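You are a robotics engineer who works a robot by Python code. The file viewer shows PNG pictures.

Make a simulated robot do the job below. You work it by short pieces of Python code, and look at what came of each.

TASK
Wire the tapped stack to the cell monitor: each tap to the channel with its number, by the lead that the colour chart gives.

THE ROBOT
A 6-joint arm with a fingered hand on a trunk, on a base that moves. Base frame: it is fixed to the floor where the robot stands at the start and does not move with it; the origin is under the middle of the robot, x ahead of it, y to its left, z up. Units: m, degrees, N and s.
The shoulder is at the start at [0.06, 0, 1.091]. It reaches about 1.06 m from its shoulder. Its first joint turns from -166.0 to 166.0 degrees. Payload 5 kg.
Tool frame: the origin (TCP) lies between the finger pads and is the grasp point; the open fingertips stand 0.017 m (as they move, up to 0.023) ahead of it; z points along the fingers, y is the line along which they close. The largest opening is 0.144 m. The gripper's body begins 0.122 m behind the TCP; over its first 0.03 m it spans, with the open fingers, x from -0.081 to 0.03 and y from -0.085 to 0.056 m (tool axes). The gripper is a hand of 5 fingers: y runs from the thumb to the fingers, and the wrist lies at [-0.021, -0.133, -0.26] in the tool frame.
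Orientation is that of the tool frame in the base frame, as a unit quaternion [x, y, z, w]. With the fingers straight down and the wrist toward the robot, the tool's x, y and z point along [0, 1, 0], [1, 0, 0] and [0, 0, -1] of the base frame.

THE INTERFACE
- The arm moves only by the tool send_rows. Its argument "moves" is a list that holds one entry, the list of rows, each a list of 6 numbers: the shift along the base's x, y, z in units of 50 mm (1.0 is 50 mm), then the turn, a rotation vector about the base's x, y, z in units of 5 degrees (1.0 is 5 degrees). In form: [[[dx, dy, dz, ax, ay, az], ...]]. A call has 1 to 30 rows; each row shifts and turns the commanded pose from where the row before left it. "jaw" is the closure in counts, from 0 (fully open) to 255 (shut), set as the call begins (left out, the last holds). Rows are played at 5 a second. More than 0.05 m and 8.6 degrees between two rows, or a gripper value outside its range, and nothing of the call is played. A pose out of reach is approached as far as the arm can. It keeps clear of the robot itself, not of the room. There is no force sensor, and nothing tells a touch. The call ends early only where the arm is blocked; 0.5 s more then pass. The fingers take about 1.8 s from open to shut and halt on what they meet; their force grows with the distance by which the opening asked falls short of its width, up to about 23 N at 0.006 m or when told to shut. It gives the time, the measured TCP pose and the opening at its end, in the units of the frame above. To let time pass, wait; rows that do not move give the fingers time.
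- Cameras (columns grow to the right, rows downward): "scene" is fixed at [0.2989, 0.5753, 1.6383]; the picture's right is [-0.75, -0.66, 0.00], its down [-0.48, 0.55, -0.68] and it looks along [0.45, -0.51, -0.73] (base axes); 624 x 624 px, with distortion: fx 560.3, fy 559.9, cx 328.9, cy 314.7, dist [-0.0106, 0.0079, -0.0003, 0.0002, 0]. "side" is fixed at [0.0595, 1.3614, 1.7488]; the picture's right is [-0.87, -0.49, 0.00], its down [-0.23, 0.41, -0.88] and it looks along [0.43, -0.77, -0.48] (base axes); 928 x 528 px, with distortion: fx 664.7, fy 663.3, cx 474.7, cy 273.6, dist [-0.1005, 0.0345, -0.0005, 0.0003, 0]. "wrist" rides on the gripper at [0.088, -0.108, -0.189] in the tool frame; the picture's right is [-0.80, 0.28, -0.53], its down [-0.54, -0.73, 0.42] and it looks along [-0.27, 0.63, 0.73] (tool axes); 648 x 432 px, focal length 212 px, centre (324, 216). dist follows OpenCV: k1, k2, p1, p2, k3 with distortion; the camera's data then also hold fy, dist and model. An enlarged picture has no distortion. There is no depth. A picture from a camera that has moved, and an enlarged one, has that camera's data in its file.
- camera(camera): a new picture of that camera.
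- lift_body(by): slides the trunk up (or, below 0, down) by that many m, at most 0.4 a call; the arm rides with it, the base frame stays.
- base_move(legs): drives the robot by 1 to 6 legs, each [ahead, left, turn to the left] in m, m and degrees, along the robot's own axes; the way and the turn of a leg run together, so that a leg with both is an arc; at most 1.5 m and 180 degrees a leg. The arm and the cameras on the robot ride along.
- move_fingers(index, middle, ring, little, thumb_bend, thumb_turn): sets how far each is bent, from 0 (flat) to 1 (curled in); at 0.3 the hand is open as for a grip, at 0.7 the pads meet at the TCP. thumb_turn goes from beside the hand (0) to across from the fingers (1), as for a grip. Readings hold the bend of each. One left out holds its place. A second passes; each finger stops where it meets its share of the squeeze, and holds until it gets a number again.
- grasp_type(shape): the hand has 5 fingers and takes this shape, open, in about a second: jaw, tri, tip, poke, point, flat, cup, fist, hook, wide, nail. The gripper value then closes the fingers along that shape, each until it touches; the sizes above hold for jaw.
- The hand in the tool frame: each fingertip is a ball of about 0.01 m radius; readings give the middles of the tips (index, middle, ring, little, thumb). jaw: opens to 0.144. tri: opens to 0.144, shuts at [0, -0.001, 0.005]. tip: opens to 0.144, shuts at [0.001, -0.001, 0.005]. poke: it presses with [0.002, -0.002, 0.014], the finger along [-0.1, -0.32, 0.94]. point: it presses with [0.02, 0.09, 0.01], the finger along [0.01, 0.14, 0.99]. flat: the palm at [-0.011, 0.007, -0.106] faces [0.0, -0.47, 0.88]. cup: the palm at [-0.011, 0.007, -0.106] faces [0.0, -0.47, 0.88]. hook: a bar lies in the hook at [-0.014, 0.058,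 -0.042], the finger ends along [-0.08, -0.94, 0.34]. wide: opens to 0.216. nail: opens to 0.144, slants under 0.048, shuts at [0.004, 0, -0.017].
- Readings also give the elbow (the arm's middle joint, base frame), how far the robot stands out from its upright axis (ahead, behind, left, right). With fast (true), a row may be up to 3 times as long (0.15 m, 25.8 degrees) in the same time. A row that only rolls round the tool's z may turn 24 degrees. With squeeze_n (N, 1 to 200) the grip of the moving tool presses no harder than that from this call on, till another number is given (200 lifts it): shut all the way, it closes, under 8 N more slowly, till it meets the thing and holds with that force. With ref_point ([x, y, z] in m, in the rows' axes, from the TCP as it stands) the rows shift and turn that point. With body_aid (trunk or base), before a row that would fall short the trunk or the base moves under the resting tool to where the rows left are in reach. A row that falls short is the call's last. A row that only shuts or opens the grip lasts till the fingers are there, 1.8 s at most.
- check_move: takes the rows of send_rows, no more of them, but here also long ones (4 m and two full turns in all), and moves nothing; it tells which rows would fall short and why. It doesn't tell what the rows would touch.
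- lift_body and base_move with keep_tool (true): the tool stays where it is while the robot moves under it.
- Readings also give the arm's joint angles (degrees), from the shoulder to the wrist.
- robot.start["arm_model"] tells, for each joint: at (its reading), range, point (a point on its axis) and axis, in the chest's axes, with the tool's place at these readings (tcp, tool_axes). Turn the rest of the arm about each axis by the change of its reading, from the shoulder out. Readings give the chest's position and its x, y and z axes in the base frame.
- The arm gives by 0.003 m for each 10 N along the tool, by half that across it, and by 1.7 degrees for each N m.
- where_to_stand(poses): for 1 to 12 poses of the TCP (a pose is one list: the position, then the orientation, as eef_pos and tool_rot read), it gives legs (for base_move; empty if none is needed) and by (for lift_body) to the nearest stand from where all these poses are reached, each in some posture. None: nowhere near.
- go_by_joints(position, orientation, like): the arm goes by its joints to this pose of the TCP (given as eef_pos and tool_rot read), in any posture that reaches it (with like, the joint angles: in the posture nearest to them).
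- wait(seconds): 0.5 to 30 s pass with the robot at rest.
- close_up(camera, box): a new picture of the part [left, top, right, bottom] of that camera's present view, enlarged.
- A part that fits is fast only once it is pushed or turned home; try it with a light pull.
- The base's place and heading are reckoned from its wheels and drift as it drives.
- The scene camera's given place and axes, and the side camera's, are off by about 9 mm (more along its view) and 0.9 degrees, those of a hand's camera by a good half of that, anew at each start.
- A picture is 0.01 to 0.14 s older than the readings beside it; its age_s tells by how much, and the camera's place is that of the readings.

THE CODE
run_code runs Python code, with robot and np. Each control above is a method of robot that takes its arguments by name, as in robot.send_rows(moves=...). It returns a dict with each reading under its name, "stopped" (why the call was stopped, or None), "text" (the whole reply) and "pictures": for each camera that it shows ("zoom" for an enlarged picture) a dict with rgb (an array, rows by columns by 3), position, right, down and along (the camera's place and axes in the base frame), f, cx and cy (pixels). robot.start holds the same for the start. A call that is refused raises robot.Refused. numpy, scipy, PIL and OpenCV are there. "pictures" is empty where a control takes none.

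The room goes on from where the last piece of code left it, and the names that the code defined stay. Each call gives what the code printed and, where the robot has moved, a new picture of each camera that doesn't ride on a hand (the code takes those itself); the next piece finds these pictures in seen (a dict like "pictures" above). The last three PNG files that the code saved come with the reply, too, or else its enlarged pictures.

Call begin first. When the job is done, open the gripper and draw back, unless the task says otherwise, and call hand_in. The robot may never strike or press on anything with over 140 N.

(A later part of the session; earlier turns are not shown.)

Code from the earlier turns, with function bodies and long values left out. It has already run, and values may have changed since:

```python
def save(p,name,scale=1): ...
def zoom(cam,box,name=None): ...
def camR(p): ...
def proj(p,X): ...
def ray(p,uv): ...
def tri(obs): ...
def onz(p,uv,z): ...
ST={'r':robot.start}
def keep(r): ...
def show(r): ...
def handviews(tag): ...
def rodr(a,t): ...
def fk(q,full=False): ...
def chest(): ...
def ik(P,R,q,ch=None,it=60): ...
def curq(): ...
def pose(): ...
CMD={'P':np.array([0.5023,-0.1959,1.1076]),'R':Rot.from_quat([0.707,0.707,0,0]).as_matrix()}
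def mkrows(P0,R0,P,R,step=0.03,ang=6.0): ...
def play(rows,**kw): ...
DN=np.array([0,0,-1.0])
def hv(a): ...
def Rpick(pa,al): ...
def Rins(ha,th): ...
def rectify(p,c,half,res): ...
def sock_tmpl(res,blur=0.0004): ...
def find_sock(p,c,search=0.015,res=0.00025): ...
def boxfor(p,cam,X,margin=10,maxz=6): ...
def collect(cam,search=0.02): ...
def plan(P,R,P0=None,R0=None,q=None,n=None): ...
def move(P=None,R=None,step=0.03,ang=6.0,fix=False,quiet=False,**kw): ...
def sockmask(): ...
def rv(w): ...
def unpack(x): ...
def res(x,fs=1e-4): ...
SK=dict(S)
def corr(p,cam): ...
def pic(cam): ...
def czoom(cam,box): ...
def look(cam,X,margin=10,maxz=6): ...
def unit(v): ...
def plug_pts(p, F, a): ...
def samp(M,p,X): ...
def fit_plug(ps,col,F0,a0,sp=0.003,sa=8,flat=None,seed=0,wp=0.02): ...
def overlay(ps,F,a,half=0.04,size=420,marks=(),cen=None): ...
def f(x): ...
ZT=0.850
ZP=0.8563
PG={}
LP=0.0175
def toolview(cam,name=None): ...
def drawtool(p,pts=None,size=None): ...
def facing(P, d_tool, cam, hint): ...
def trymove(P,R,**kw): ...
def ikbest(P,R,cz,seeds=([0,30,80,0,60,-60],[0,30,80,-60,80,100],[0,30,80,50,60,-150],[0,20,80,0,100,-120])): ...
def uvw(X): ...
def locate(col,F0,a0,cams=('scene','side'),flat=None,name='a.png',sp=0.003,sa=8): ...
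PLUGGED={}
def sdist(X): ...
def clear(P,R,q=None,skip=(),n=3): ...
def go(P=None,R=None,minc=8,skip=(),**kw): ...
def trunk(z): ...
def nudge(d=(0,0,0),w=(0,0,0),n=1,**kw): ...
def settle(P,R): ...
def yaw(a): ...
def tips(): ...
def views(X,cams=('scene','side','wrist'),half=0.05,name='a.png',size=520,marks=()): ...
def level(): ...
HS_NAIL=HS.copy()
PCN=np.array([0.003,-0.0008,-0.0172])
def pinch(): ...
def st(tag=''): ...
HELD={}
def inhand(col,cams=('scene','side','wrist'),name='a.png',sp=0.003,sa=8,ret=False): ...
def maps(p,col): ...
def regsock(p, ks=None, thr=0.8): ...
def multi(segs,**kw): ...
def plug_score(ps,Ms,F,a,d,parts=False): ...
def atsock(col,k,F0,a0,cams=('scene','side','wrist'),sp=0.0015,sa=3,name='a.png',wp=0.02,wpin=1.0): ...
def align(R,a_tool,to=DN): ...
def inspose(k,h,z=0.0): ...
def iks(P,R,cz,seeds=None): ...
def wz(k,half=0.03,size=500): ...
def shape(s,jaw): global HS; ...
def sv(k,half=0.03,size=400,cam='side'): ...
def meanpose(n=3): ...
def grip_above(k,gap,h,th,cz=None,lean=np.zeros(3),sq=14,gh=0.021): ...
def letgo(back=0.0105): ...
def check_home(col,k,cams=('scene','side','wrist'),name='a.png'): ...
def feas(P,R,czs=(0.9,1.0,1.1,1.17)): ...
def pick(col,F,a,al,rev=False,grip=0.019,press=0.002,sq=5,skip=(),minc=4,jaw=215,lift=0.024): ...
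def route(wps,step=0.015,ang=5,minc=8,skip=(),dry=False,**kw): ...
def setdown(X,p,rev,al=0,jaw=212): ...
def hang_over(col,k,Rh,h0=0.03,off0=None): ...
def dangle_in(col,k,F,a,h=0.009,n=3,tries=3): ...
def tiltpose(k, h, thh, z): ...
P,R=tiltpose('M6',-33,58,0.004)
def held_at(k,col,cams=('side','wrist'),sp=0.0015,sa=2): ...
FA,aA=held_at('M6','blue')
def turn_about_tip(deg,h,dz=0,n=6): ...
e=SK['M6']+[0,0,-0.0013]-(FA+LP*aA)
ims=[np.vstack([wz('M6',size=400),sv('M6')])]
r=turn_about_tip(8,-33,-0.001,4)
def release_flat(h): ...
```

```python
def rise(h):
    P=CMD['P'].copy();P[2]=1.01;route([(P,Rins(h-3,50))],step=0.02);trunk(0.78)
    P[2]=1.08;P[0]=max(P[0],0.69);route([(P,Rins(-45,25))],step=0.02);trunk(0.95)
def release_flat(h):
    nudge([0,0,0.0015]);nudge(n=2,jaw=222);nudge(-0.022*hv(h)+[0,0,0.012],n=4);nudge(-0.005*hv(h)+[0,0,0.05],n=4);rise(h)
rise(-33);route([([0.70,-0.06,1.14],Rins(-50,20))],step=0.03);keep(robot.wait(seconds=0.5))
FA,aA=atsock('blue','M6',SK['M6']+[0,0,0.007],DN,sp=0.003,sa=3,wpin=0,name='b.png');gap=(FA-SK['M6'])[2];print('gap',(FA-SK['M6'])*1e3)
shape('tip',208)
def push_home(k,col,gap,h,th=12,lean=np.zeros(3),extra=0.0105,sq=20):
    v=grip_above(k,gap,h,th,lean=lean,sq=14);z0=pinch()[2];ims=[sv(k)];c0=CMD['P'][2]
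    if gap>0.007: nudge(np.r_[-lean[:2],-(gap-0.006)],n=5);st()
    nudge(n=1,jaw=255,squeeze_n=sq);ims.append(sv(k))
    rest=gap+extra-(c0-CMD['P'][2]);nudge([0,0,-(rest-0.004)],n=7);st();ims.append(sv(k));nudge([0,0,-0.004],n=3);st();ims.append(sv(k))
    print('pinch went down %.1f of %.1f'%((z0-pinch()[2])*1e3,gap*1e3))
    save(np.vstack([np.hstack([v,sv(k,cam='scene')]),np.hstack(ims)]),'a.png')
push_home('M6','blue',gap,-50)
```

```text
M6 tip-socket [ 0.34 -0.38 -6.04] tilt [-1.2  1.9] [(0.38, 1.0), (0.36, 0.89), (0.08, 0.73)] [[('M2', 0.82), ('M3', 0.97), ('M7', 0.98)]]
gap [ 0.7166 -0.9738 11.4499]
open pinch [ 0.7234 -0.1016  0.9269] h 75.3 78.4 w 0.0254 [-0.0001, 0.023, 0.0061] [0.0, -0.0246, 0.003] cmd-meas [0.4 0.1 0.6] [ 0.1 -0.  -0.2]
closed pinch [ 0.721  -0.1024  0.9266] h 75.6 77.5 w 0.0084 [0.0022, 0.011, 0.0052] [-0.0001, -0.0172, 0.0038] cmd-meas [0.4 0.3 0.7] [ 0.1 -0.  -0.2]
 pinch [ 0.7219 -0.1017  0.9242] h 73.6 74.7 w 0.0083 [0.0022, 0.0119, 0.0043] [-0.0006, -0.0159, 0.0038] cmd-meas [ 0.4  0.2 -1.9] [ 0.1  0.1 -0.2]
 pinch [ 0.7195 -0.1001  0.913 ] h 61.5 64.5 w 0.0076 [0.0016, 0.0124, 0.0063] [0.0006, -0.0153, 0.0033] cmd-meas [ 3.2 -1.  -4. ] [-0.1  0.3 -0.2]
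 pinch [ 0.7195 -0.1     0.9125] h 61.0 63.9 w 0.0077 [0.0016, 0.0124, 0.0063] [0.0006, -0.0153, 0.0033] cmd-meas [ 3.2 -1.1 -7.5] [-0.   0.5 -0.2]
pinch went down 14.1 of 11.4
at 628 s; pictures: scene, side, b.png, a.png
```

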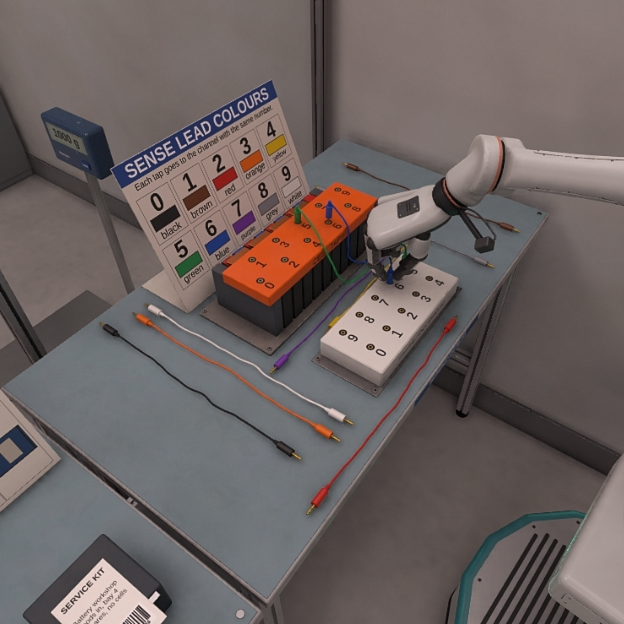

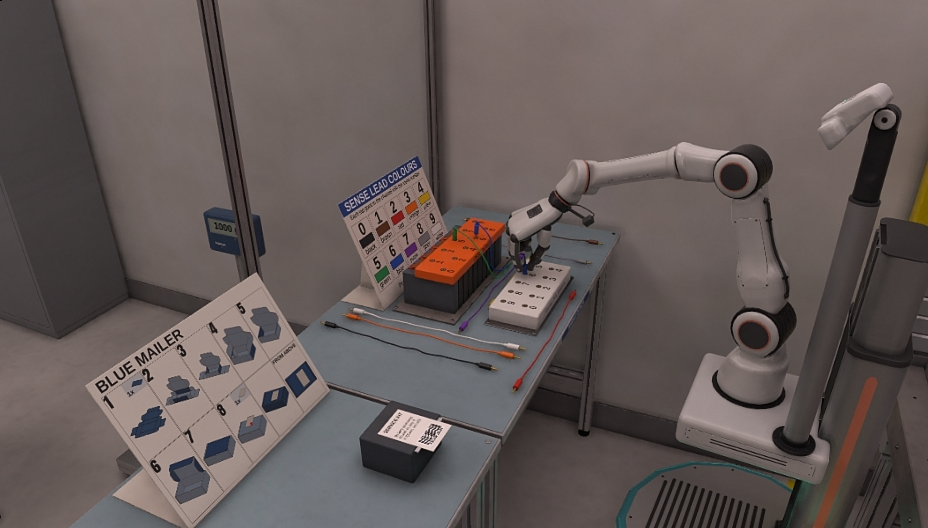

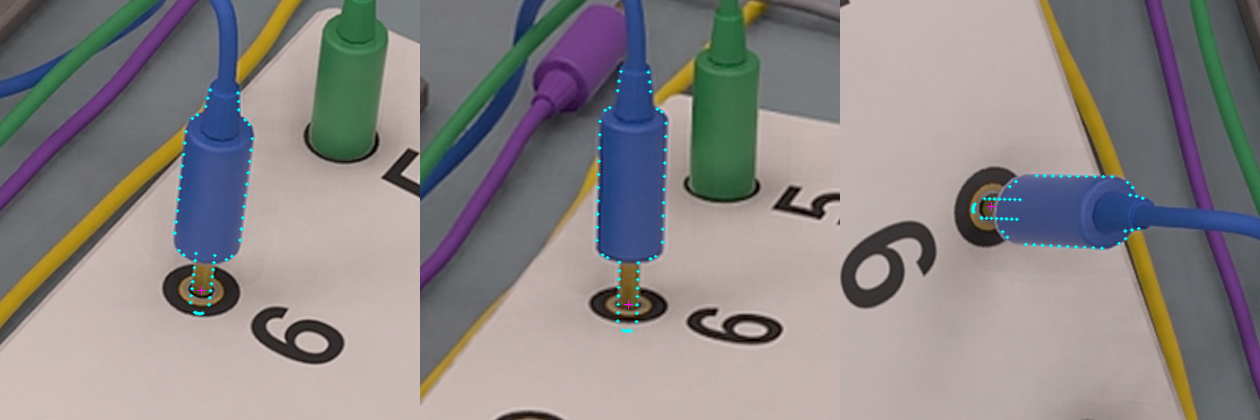

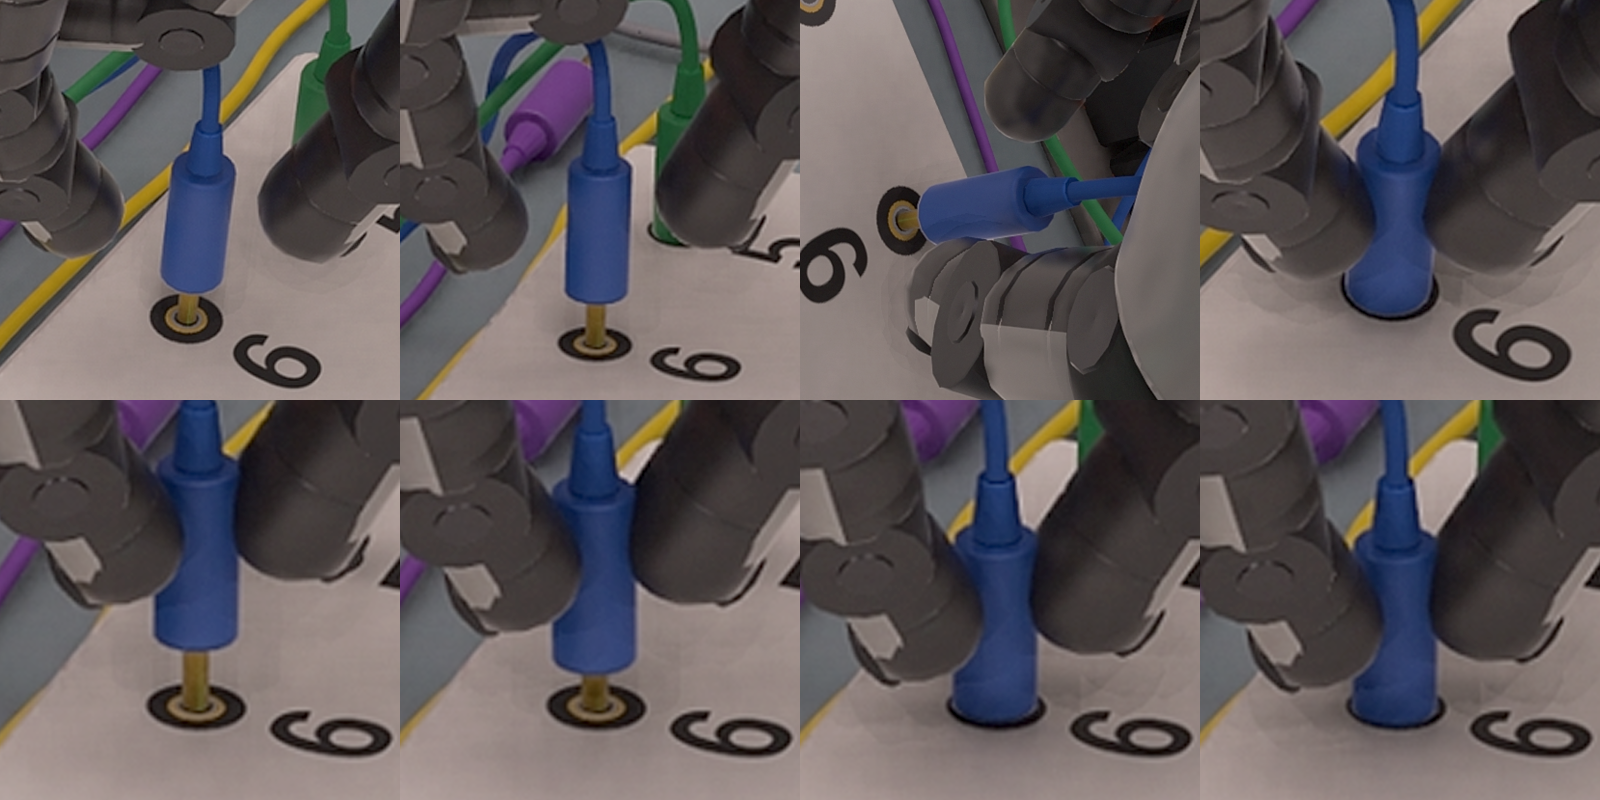

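```python
def letgo():
    d=pose()[0][2]-CMD['P'][2];nudge([0,0,float(np.clip(d,0.004,0.012))],n=3);nudge(n=1,jaw=255,squeeze_n=3);nudge([0,0,0.002],n=2);nudge(n=1,jaw=210,squeeze_n=200);nudge([0,0,0.065],n=4)
def standing(col,k):
    F,a=atsock(col,k,SK[k]+[0,0,LP-0.0035],DN,sp=0.002,sa=5,wpin=0.3,name=None);G=F-0.021*a;lean=(G-SK[k])*[1,1,0];print('gap %.1f lean'%((F-SK[k])[2]*1e3),lean*1e3);return (F-SK[k])[2],lean*0.5
letgo();route([([0.78,-0.08,1.12],Rins(-45,15))],step=0.03);trunk(1.12);keep(robot.wait(seconds=0.5))
check_home('blue','M6',name=None);i1=ST['im'];PLUGGED['M6']='blue'
gap,lean=standing('blue','T6');save(np.vstack([i1,ST['im']]),'b.png')
push_home('T6','blue',gap,-35,15,lean)
```

```text
M6 tip-socket [  0.28  -0.22 -17.81] tilt [-0.1  0.2] [(0.01, 0.95), (0.01, 0.91), (0.02, 0.54)] [[]]
M6 GAP -0.3 mm
T6 tip-socket [-0.52  0.27 -2.67] tilt [ 4.3 -1.1] [(0.16, 0.42), (0.37, 0.38), (0.28, 0.33)] [[]]
gap 14.8 lean [-3.4378  1.0138  0.    ]
open pinch [ 0.867  -0.0839  1.0133] h 162.0 164.7 w 0.0246 [0.0014, 0.0233, 0.0059] [0.0007, -0.024, 0.0036] cmd-meas [ 0.9 -0.8 -0.8] [ 0.3 -0.   0.1]
closed pinch [ 0.8662 -0.0854  1.0125] h 161.1 163.8 w 0.0015 [0.0023, 0.0108, 0.007] [-0.0003, -0.0159, 0.005] cmd-meas [ 0.7 -1.3 -1.1] [0.2 0.1 0.1]
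 pinch [ 0.8675 -0.0883  1.0056] h 153.5 157.8 w 0.0021 [0.0023, 0.0108, 0.007] [-0.0019, -0.0171, 0.0038] cmd-meas [ 1.3  0.2 -2.3] [0.2 0.1 0.1]
 pinch [ 0.8692 -0.0852  0.9981] h 146.0 150.2 w 0.0015 [0.0034, 0.0111, 0.0072] [-0.0008, -0.0156, 0.0039] cmd-meas [-0.7 -1.6 -7.7] [0.2 0.5 0.2]
 pinch [ 0.8689 -0.0866  0.9971] h 144.5 149.6 w 0.0017 [0.0041, 0.0104, 0.0077] [-0.0023, -0.0158, 0.0041] cmd-meas [ -0.3  -0.8 -10.9] [0.2 0.5 0.4]
pinch went down 15.4 of 14.8
at 650 s; pictures: scene, side, b.png, a.png
```

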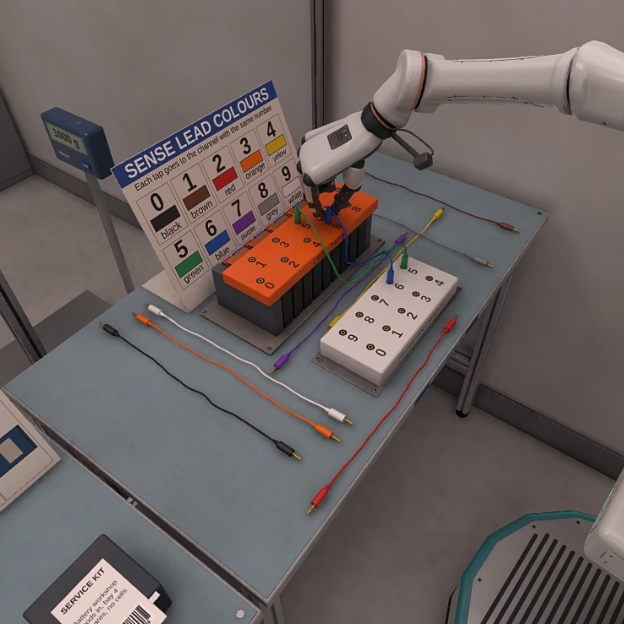

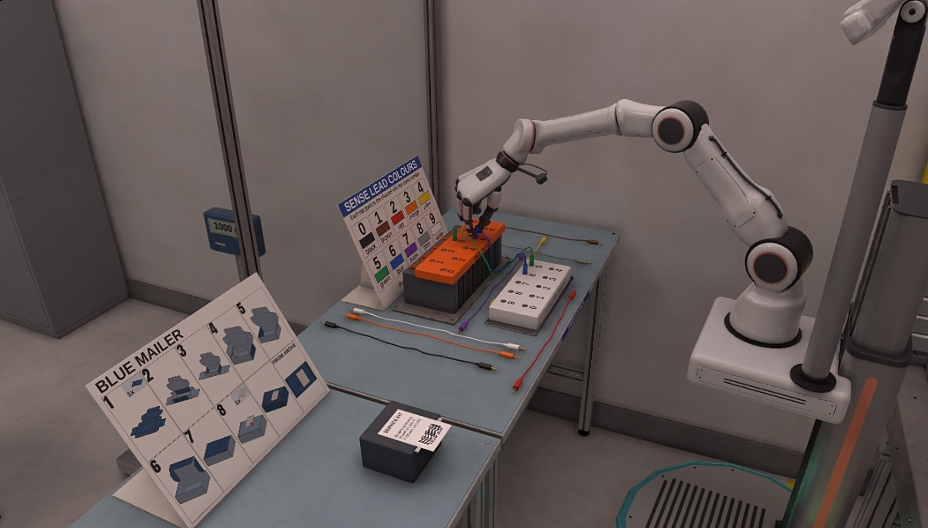

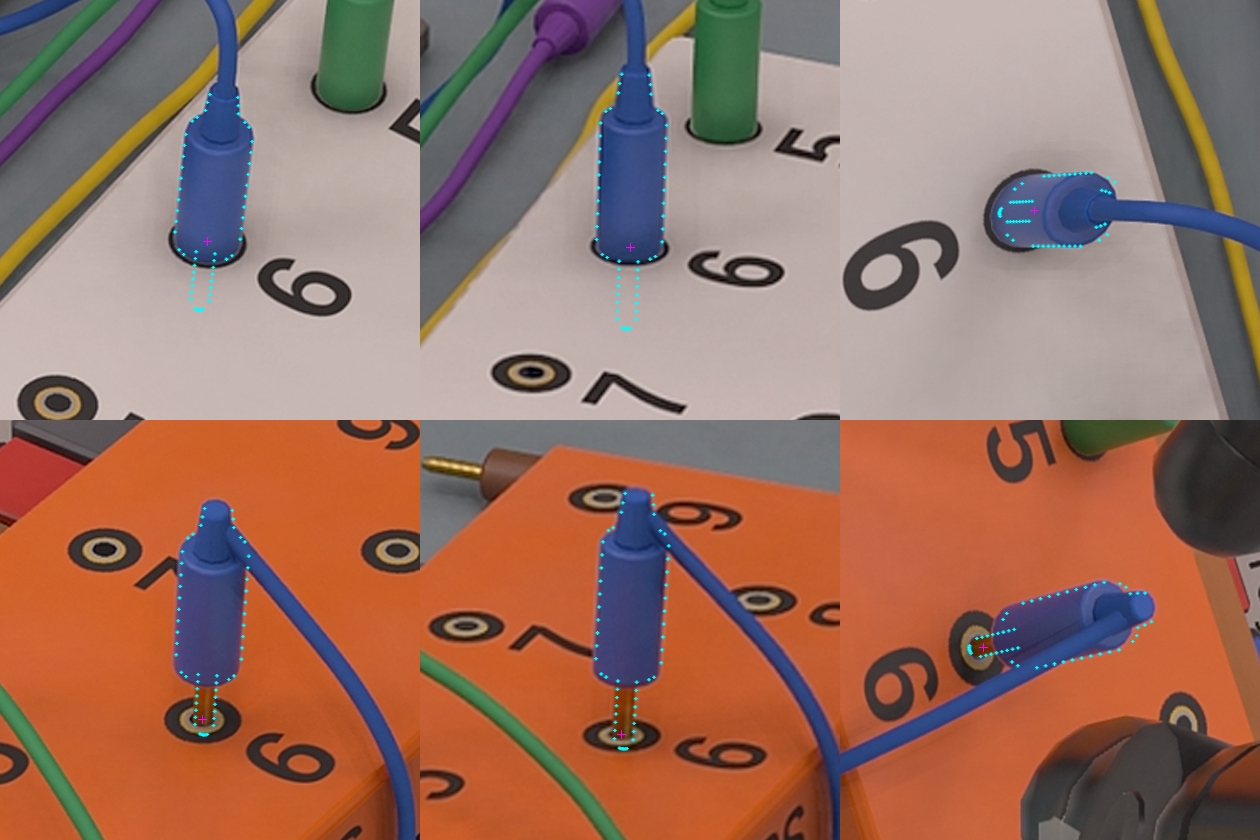

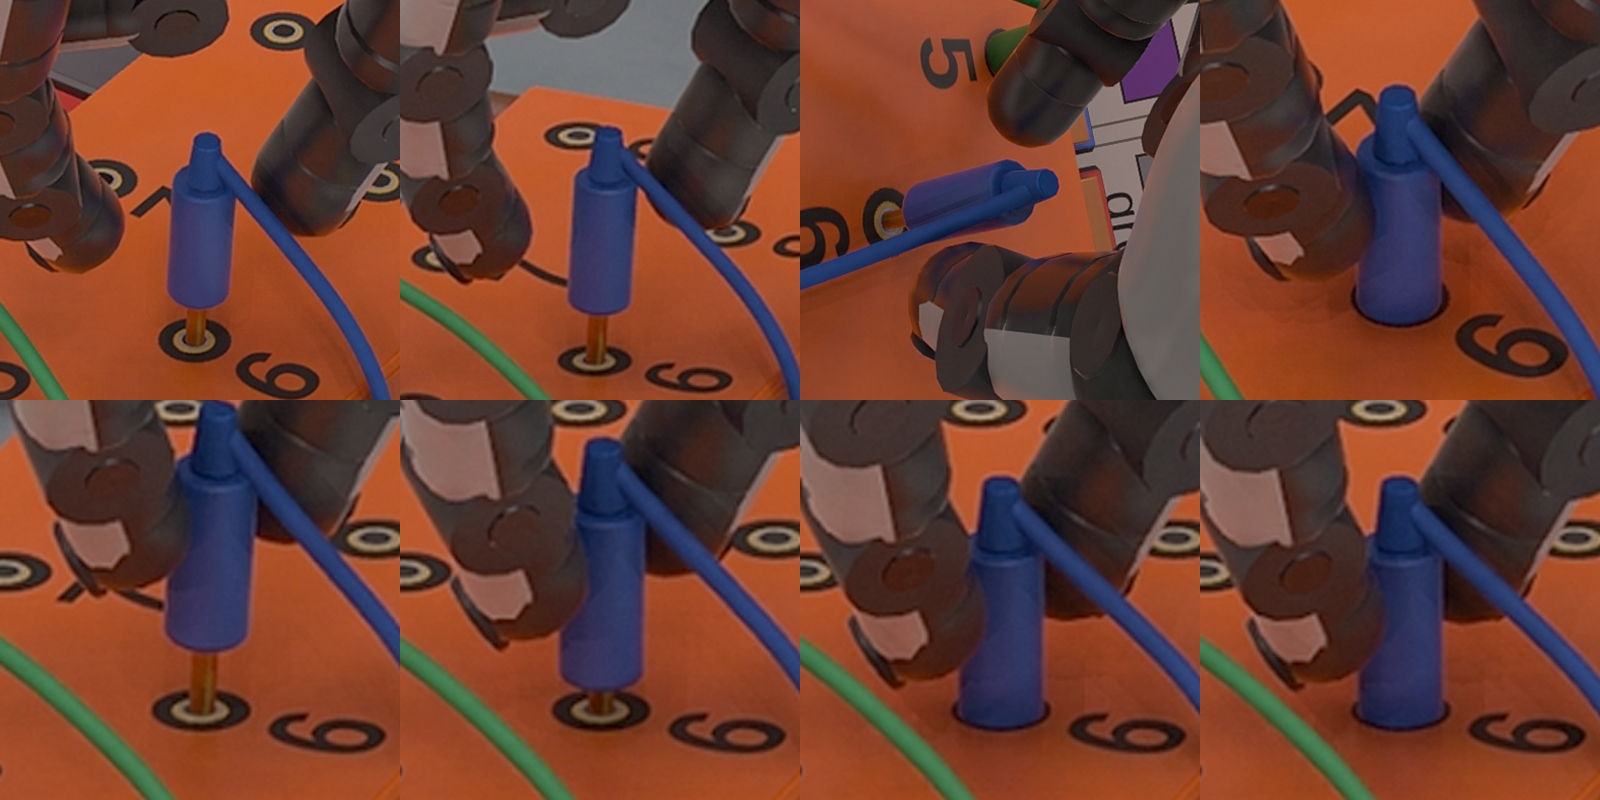

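```python
letgo();route([([0.78,-0.1,1.15],Rins(-70,10))],step=0.03);keep(robot.wait(seconds=0.5))
check_home('blue','T6',name='b.png');PLUGGED['T6']='blue'
Fp,ap=locate('purple',*PG['purple',0]);HS=HS_NAIL
for al in (0,-20,-30,-40):
  for g in (0.012,0.016):
    R=Rpick(yaw(ap),al);G=Fp-g*ap;G[2]=ZT+0.012;print(al,g,clear(G-R@PCN,R,skip=('table',),n=3),clear(G-R@PCN,R,n=4)[3],feas(G-R@PCN,R))
```

```text
T6 tip-socket [ -1.44  -0.38 -17.25] tilt [-0.3 -0.5] [(0.03, 0.46), (0.02, 0.46), (-0.02, 0.44)] [[('T4', 0.89), ('T7', 0.99), ('T8', 0.99), ('T9', 0.99)]]
T6 GAP 0.3 mm
purple F [0.766  0.1721 0.8571] yaw 95.1 elev -0.7 [(0.92, 0.96), (0.8, 0.8)]
0 0.012 [(-12, 'lMCP', 'lid'), (-5, 'rPIP', 'stack'), (-1, 'lMCP', 'stack')] (-1, 'itip', 'table') (0.9, [-17, 22, 89, -24, 39, 12])
0 0.016 [(-12, 'lMCP', 'lid'), (-5, 'rPIP', 'stack'), (-1, 'lMCP', 'stack')] (-1, 'itip', 'table') (0.9, [-17, 21, 90, -23, 39, 11])
-20 0.012 [(-11, 'lMCP', 'lid'), (0, 'rPIP', 'stack'), (4, 'lPIP', 'stack')] (0, 'rPIP', 'stack') (0.9, [-25, 26, 84, -55, 54, 22])
-20 0.016 [(-11, 'lMCP', 'lid'), (-3, 'rPIP', 'stack'), (4, 'lPIP', 'stack')] (0, 'tIP', 'table') (0.9, [-25, 25, 85, -55, 53, 22])
-30 0.012 [(4, 'lMCP', 'lid'), (6, 'lPIP', 'stack'), (7, 'lPIP', 'lid')] (4, 'lMCP', 'lid') (0.9, [-29, 29, 82, -67, 62, 23])
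-30 0.016 [(1, 'lMCP', 'lid'), (4, 'rPIP', 'stack'), (4, 'lPIP', 'stack')] (2, 'ttip', 'table') (0.9, [-29, 29, 82, -67, 62, 23])
-40 0.012 [(6, 'lPIP', 'lid'), (16, 'rPIP', 'stack'), (16, 'lPIP', 'stack')] (6, 'lPIP', 'lid') (0.9, [-32, 33, 79, -77, 70, 21])
-40 0.016 [(4, 'lPIP', 'lid'), (12, 'rPIP', 'stack'), (12, 'lPIP', 'stack')] (4, 'lPIP', 'lid') (0.9, [-32, 32, 79, -77, 70, 21])
at 658 s; pictures: scene, side, b.png, a.png
```

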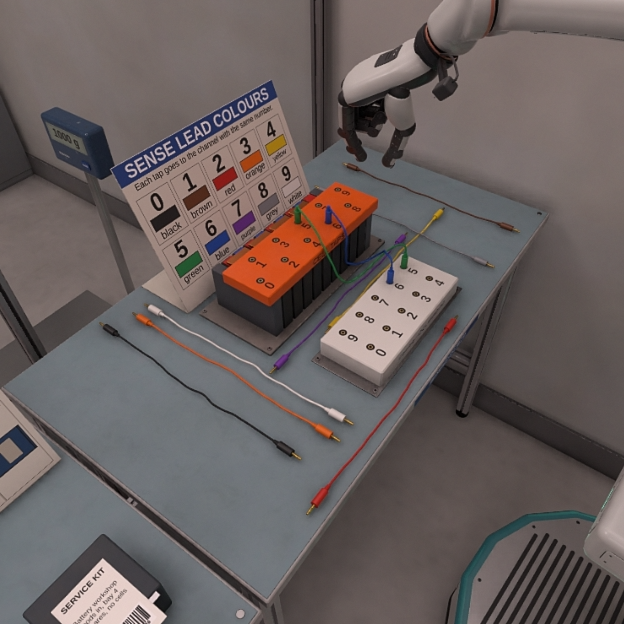

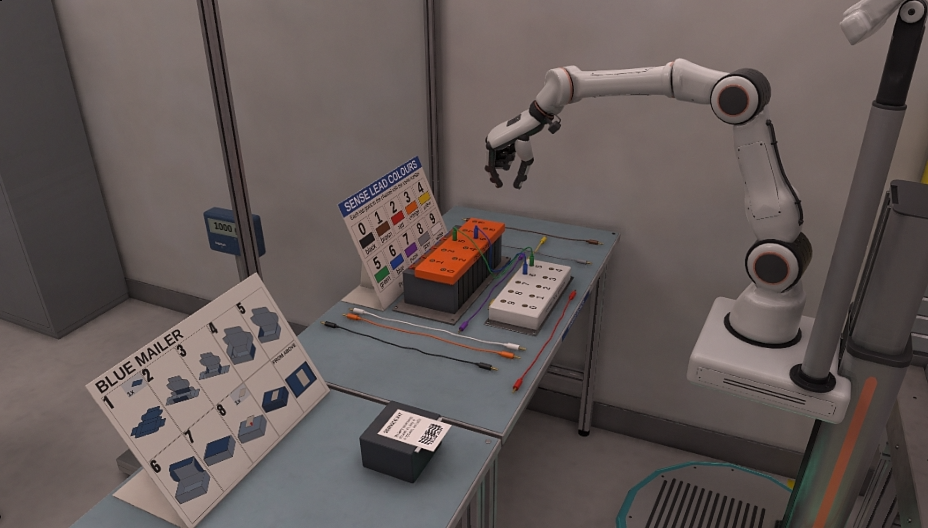

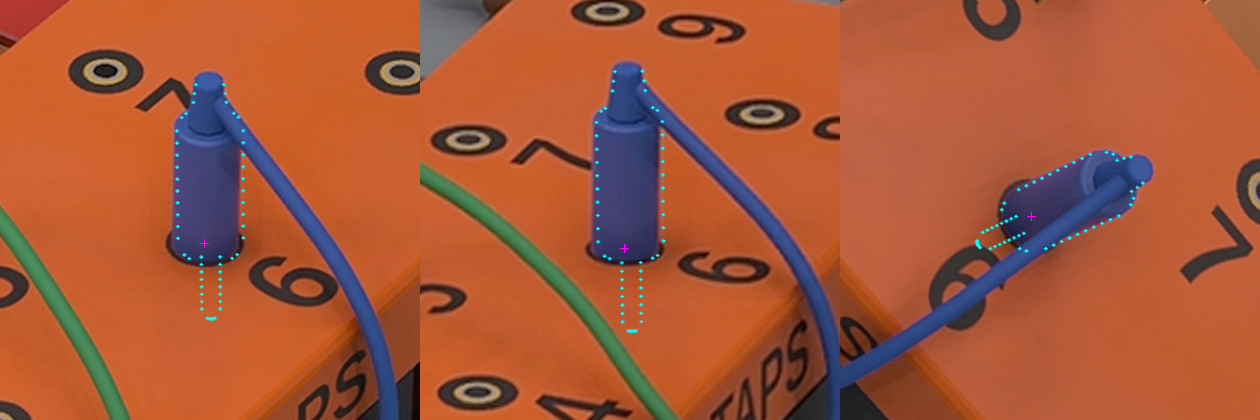

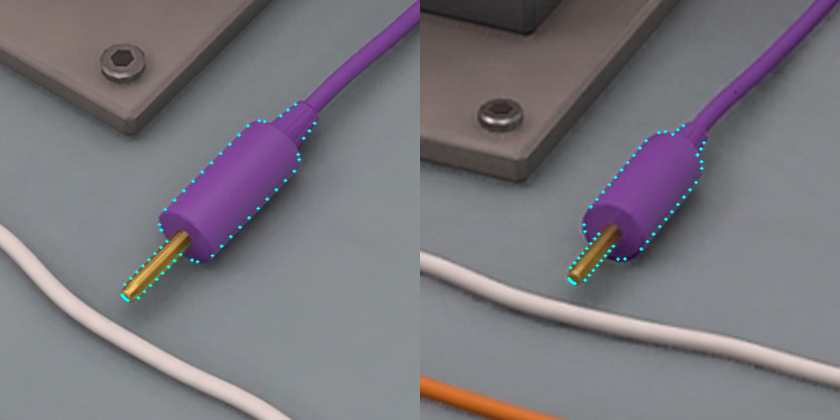

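```python
Fy,ay=locate('yellow',*PG['yellow',1])
for al in (30,20,10):
    R=Rpick(yaw(ay),al);G=Fy-0.019*ay;G[2]=ZT+0.012;print(al,feas(G-R@PCN,R),clear(G-R@PCN,R,skip=('table',),n=2))
for X in ([0.76,-0.385],[0.74,-0.385]):
  for p in (-70,-55,-40):
    G=np.r_[X,0.862];R1=Rpick(p+180,0);R2=Rpick(p,31);print(X,p,feas(G-R1@PCN,R1),feas(G-R2@PCN,R2),clear(G-R2@PCN,R2,skip=('table',),n=2))
```

```text
yellow F [ 0.7992 -0.4137  0.8556] yaw -85.0 elev 0.5 [(0.69, 0.8), (0.49, 0.75)]
30 None [(35, 'wrist', 'lid'), (39, 'heel', 'lid')]
20 None [(65, 'heel', 'lid'), (67, 'ulnar', 'lid')]
10 None [(83, 'ulnar', 'lid'), (92, 'heel', 'lid')]
[0.76, -0.385] -70 (0.9, [37, 42, 58, 14, 74, -89]) (0.9, [12, 68, 19, -99, 140, 95]) [(25, 'wrist', 'lid'), (41, 'heel', 'lid')]
[0.76, -0.385] -55 (0.9, [38, 51, 43, 9, 91, -105]) (0.9, [12, 48, 54, -80, 107, 116]) [(40, 'wrist', 'lid'), (59, 'wrist', 'stack')]
[0.76, -0.385] -40 (1.0, [38, 64, 34, 7, 99, -123]) (0.9, [13, 38, 71, -74, 86, 120]) [(72, 'wrist', 'M5'), (75, 'wrist', 'lid')]
[0.74, -0.385] -70 (0.9, [38, 39, 63, 15, 72, -91]) (0.9, [13, 57, 38, -90, 129, 109]) [(28, 'wrist', 'lid'), (47, 'wrist', 'stack')]
[0.74, -0.385] -55 (0.9, [39, 47, 50, 11, 89, -107]) (0.9, [12, 44, 61, -79, 104, 120]) [(52, 'wrist', 'lid'), (71, 'wrist', 'stack')]
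[0.74, -0.385] -40 (0.9, [39, 59, 29, 1, 110, -123]) (0.9, [13, 34, 77, -74, 84, 122]) [(73, 'wrist', 'M5'), (81, 'heel', 'monitor')]
at 658 s; pictures: a.png
```

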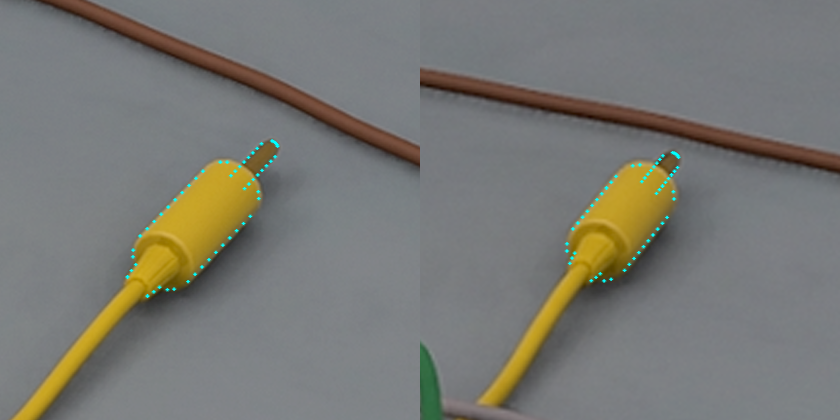

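```python
shape('nail',215)
route([([0.76,-0.33,1.08],Rpick(95,0))],step=0.03);trunk(0.92)
route([([0.79,-0.39,0.95],Rpick(95,0))],step=0.03);pick('yellow',Fy,ay,0,rev=True,grip=0.016,lift=0.015)
setdown([0.752,-0.392],-53,True)
route([([0.72,-0.36,1.0],Rpick(100,0)),([0.70,-0.36,1.0],Rpick(20,0))],step=0.03);keep(robot.wait(seconds=0.5))
Fy,ay=locate('yellow',np.r_[0.752,-0.392,ZP]+0.016*hv(-53),hv(-53),sp=0.005,sa=12,cams=('scene','side','wrist'),name='b.png')
```

```text
clear [(133, 'lMCP', 'wall'), (133, 'ulnar', 'wall')]
down pinch [ 0.7982 -0.3951  0.8599] h 9.7 10.1 w 0.0233 [0.0045, 0.0203, -0.0167] [0.0029, -0.0226, -0.0173] cmd-meas [ 1.4 -2.7 -0.7] [-0.2  0.2  0.1]
shut pinch [ 0.799  -0.395   0.8619] h 11.0 12.8 w 0.0141 [0.0041, 0.0171, -0.0163] [0.0033, -0.0172, -0.0181] cmd-meas [ 1.7 -2.6 -2.5] [-0.   0.2  0.1]
up pinch [ 0.7995 -0.3943  0.871 ] h 19.7 22.3 w 0.0078 [0.0051, 0.0131, -0.0157] [0.0029, -0.0149, -0.0183] cmd-meas [ 0.4 -3.1  3.2] [-0.2 -0.   0.1]
inhand F [-12.7   0.9 -14.6] theta -93.4 side 1.9 grip at -16.6 off [ 0.2 -1.2 -3.4] w 0.0078 [(0.61, 0.6), (0.2, 0.63), (0.65, 0.73)]
set pinch [ 0.7495 -0.3927  0.8636] h 12.9 14.2 w 0.0077 [0.0049, 0.0136, -0.017] [0.0029, -0.0149, -0.0183] cmd-meas [ 0.9 -0.5  0.3] [-0.2 -0.1 -0. ]
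yellow F [ 0.7571 -0.4117  0.8557] yaw -67.1 elev 0.8 [(0.57, 0.79), (0.39, 0.74), (0.95, 0.91)]
at 690 s; pictures: scene, side, a.png, b.png
```

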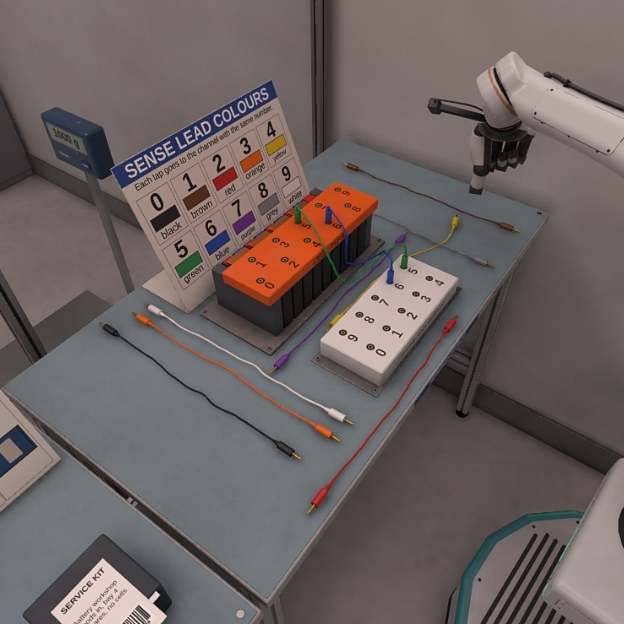

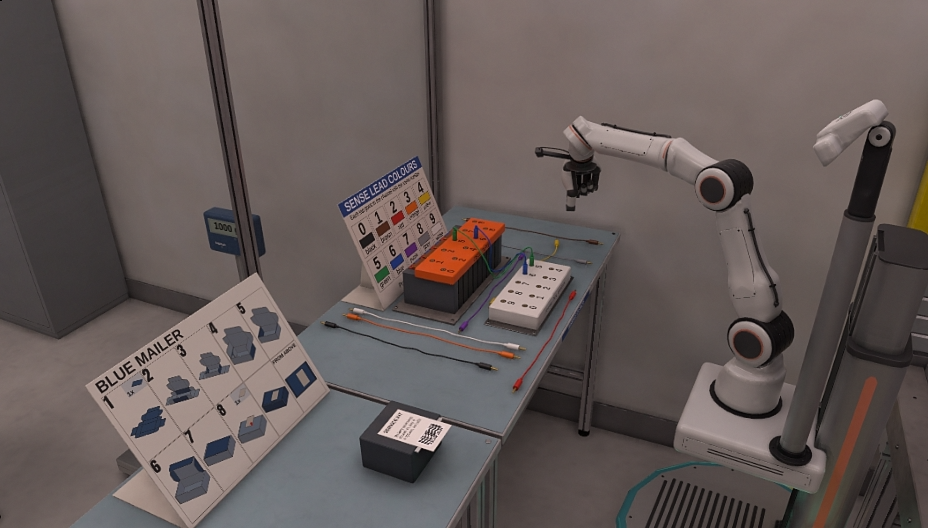

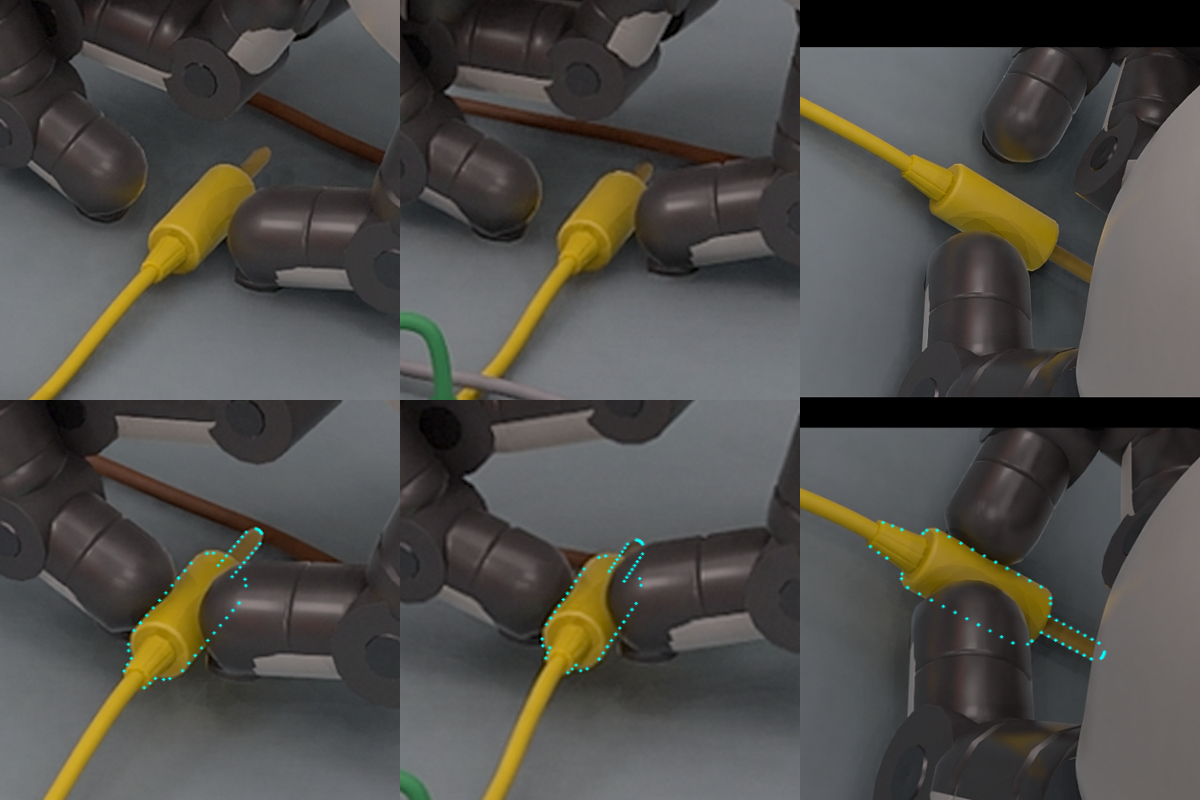

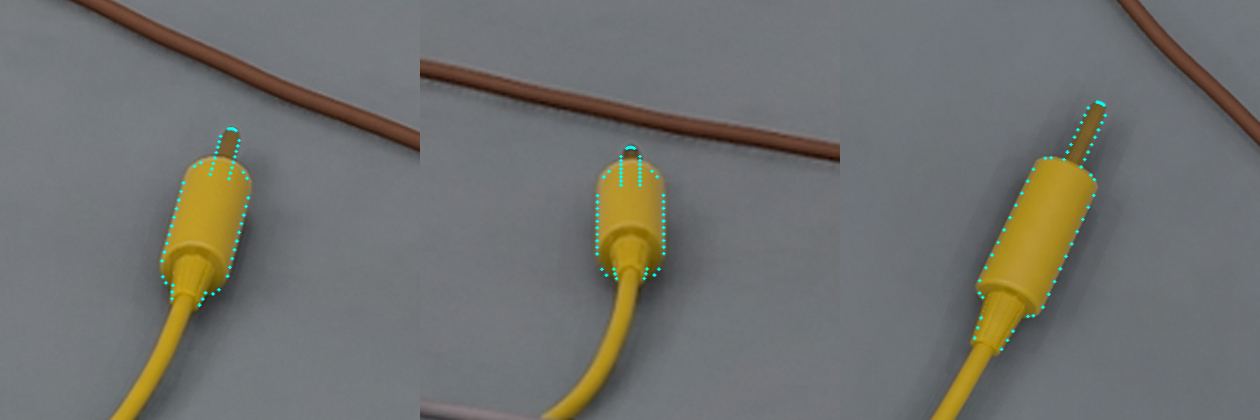

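```python
trunk(1.0)
a2=hv(-63);r=route([([0.72,-0.38,0.98],Rpick(-20,15)),([0.745,-0.395,0.93],Rpick(-60,28))],step=0.03);print(r['joint angles'])
pick('yellow',Fy-0.02*ay+0.02*a2,a2,31,grip=0.02)
```

```text
[13.3, 50.6, 0.0, 50.7, -80.6, 113.5, 113.1]
clear [(33, 'wrist', 'lid'), (52, 'wrist', 'stack')]
down pinch [ 0.7483 -0.3943  0.8625] h 12.1 13.0 w 0.0235 [0.003, 0.0215, -0.0168] [0.0023, -0.0234, -0.0184] cmd-meas [-0.3  0.1 -4. ] [ 0.1 -0.   0.1]
shut pinch [ 0.7515 -0.3952  0.8623] h 10.9 13.7 w 0.0127 [0.0044, 0.0154, -0.0144] [0.004, -0.0186, -0.0179] cmd-meas [-2.  -0.6 -4.2] [0.  0.  0.1]
up pinch [ 0.7507 -0.3944  0.8837] h 32.5 34.8 w 0.0061 [0.0042, 0.0104, -0.015] [0.0035, -0.0169, -0.0182] cmd-meas [ 0.1 -0.1 -1.4] [ 0.2 -0.1  0.2]
inhand F [18.3 -3.6 -7.4] theta 61.1 side 0.4 grip at -17.1 off [ 0.5  0.5 -1. ] w 0.0061 [(0.0, 0.01), (0.01, 0.02), (1.11, 0.81)]
at 704 s; pictures: scene, side, a.png
```

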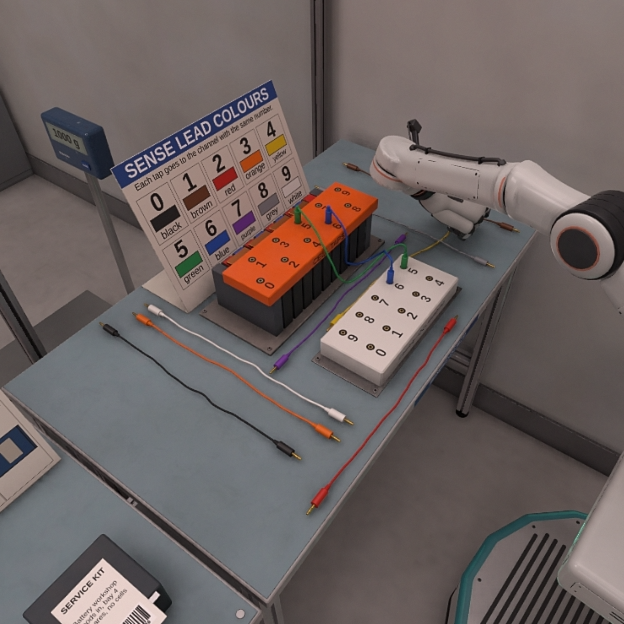

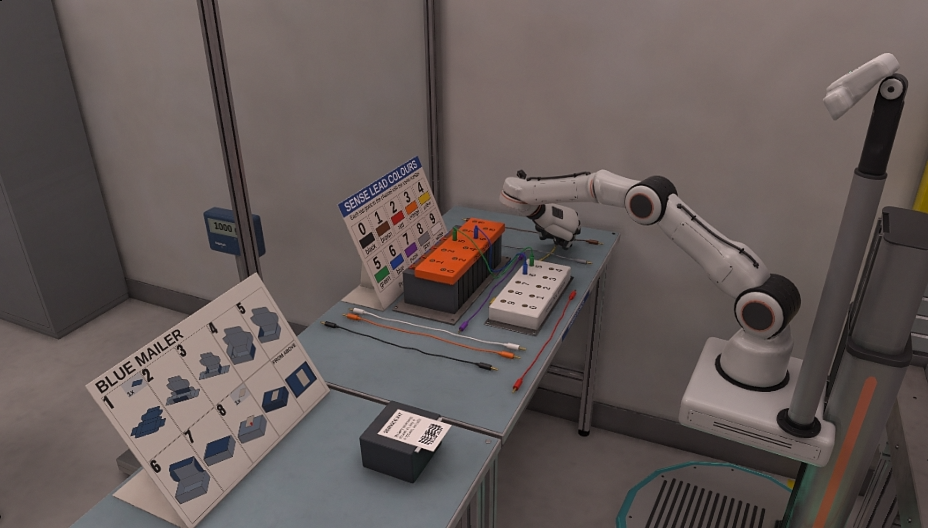

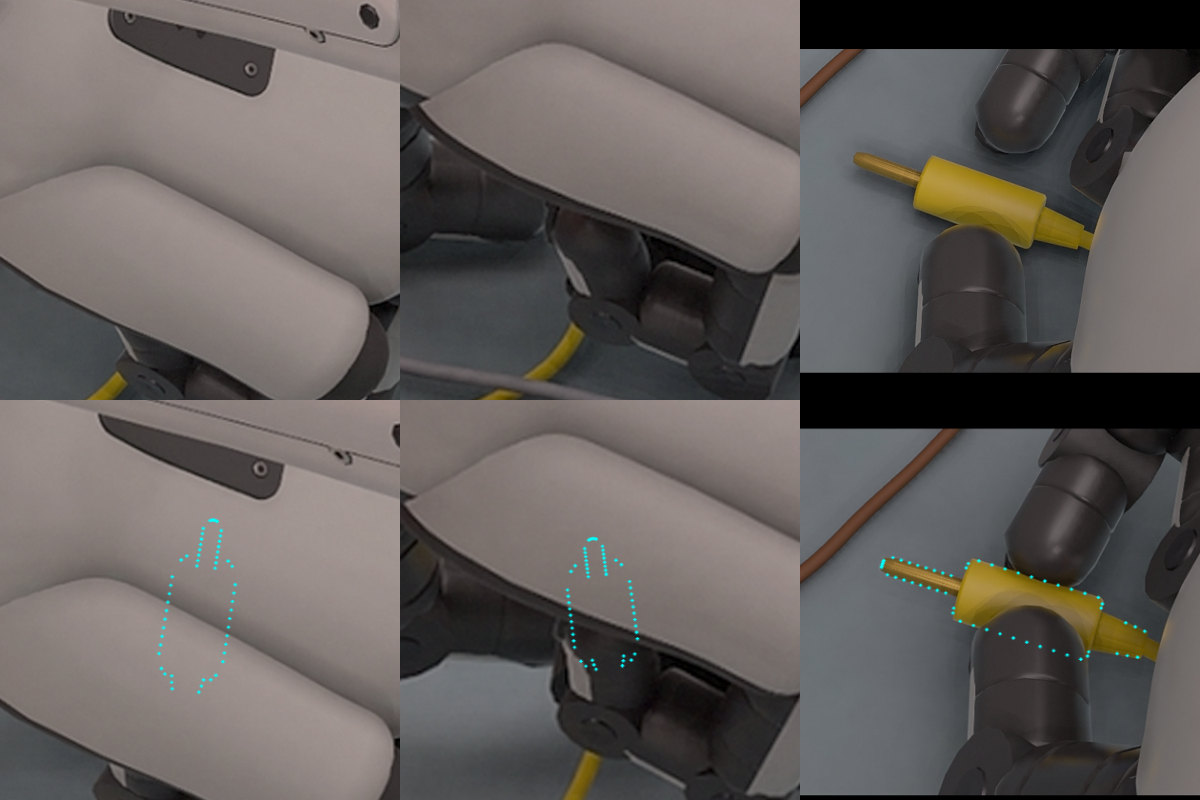

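```python
HELD['F']=np.array([0.0175,-0.0035,-0.003])
for al in (90,110):
  for p in (-10,20,50,80,110):
    R=Rpick(p,al);print(al,p,[[q.round().astype(int).tolist() for q in iks(np.array(P),R,1.05,([0,10,80,-60,60,100],[0,10,80,60,60,-20]))if q[4]>0] for P in ([0.86,-0.02,1.45],[0.92,-0.18,1.45],[0.70,-0.45,1.3])])
```

```text
90 -10 [[[-21, 20, 67, -112, 81, 154]], [[-4, 24, 61, -102, 60, 158]], []]
90 20 [[], [[11, 15, 74, -83, 8, 169]], [[50, 7, 105, 109, 45, -48]]]
90 50 [[[10, 8, 83, 85, 26, -9]], [[25, 28, 56, 71, 44, -1]], [[58, 29, 75, 71, 84, -39]]]
90 80 [[[20, 31, 51, 65, 74, -11]], [], []]
90 110 [[], [], []]
110 -10 [[], [], []]
110 20 [[], [], [[48, 14, 109, 129, 66, -67]]]
110 50 [[[8, 10, 92, 136, 39, -53]], [[22, 27, 69, 112, 46, -31]], [[56, 31, 84, 88, 92, -46]]]
110 80 [[[18, 28, 67, 91, 73, -23]], [], [[56, 64, 29, 65, 120, -29]]]
110 110 [[], [], []]
at 704 s; pictures: none, as the robot has not moved
```

```python
r=route([([0.73,-0.47,0.92],Rpick(-50,31)),([0.66,-0.50,0.97],Rpick(-40,31)),([0.68,-0.48,1.10],Rpick(-20,35))],step=0.012);print(r['joint angles'],r['gripper_width']);keep(robot.wait(seconds=0.5))
views([0.77,-0.22,0.9],half=0.15,name='b.png',size=600);
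```

```text
[28.4, 13.4, 0.0, 86.9, -60.1, 58.0, 99.5] 0.0047
at 712 s; pictures: scene, side, b.png
```

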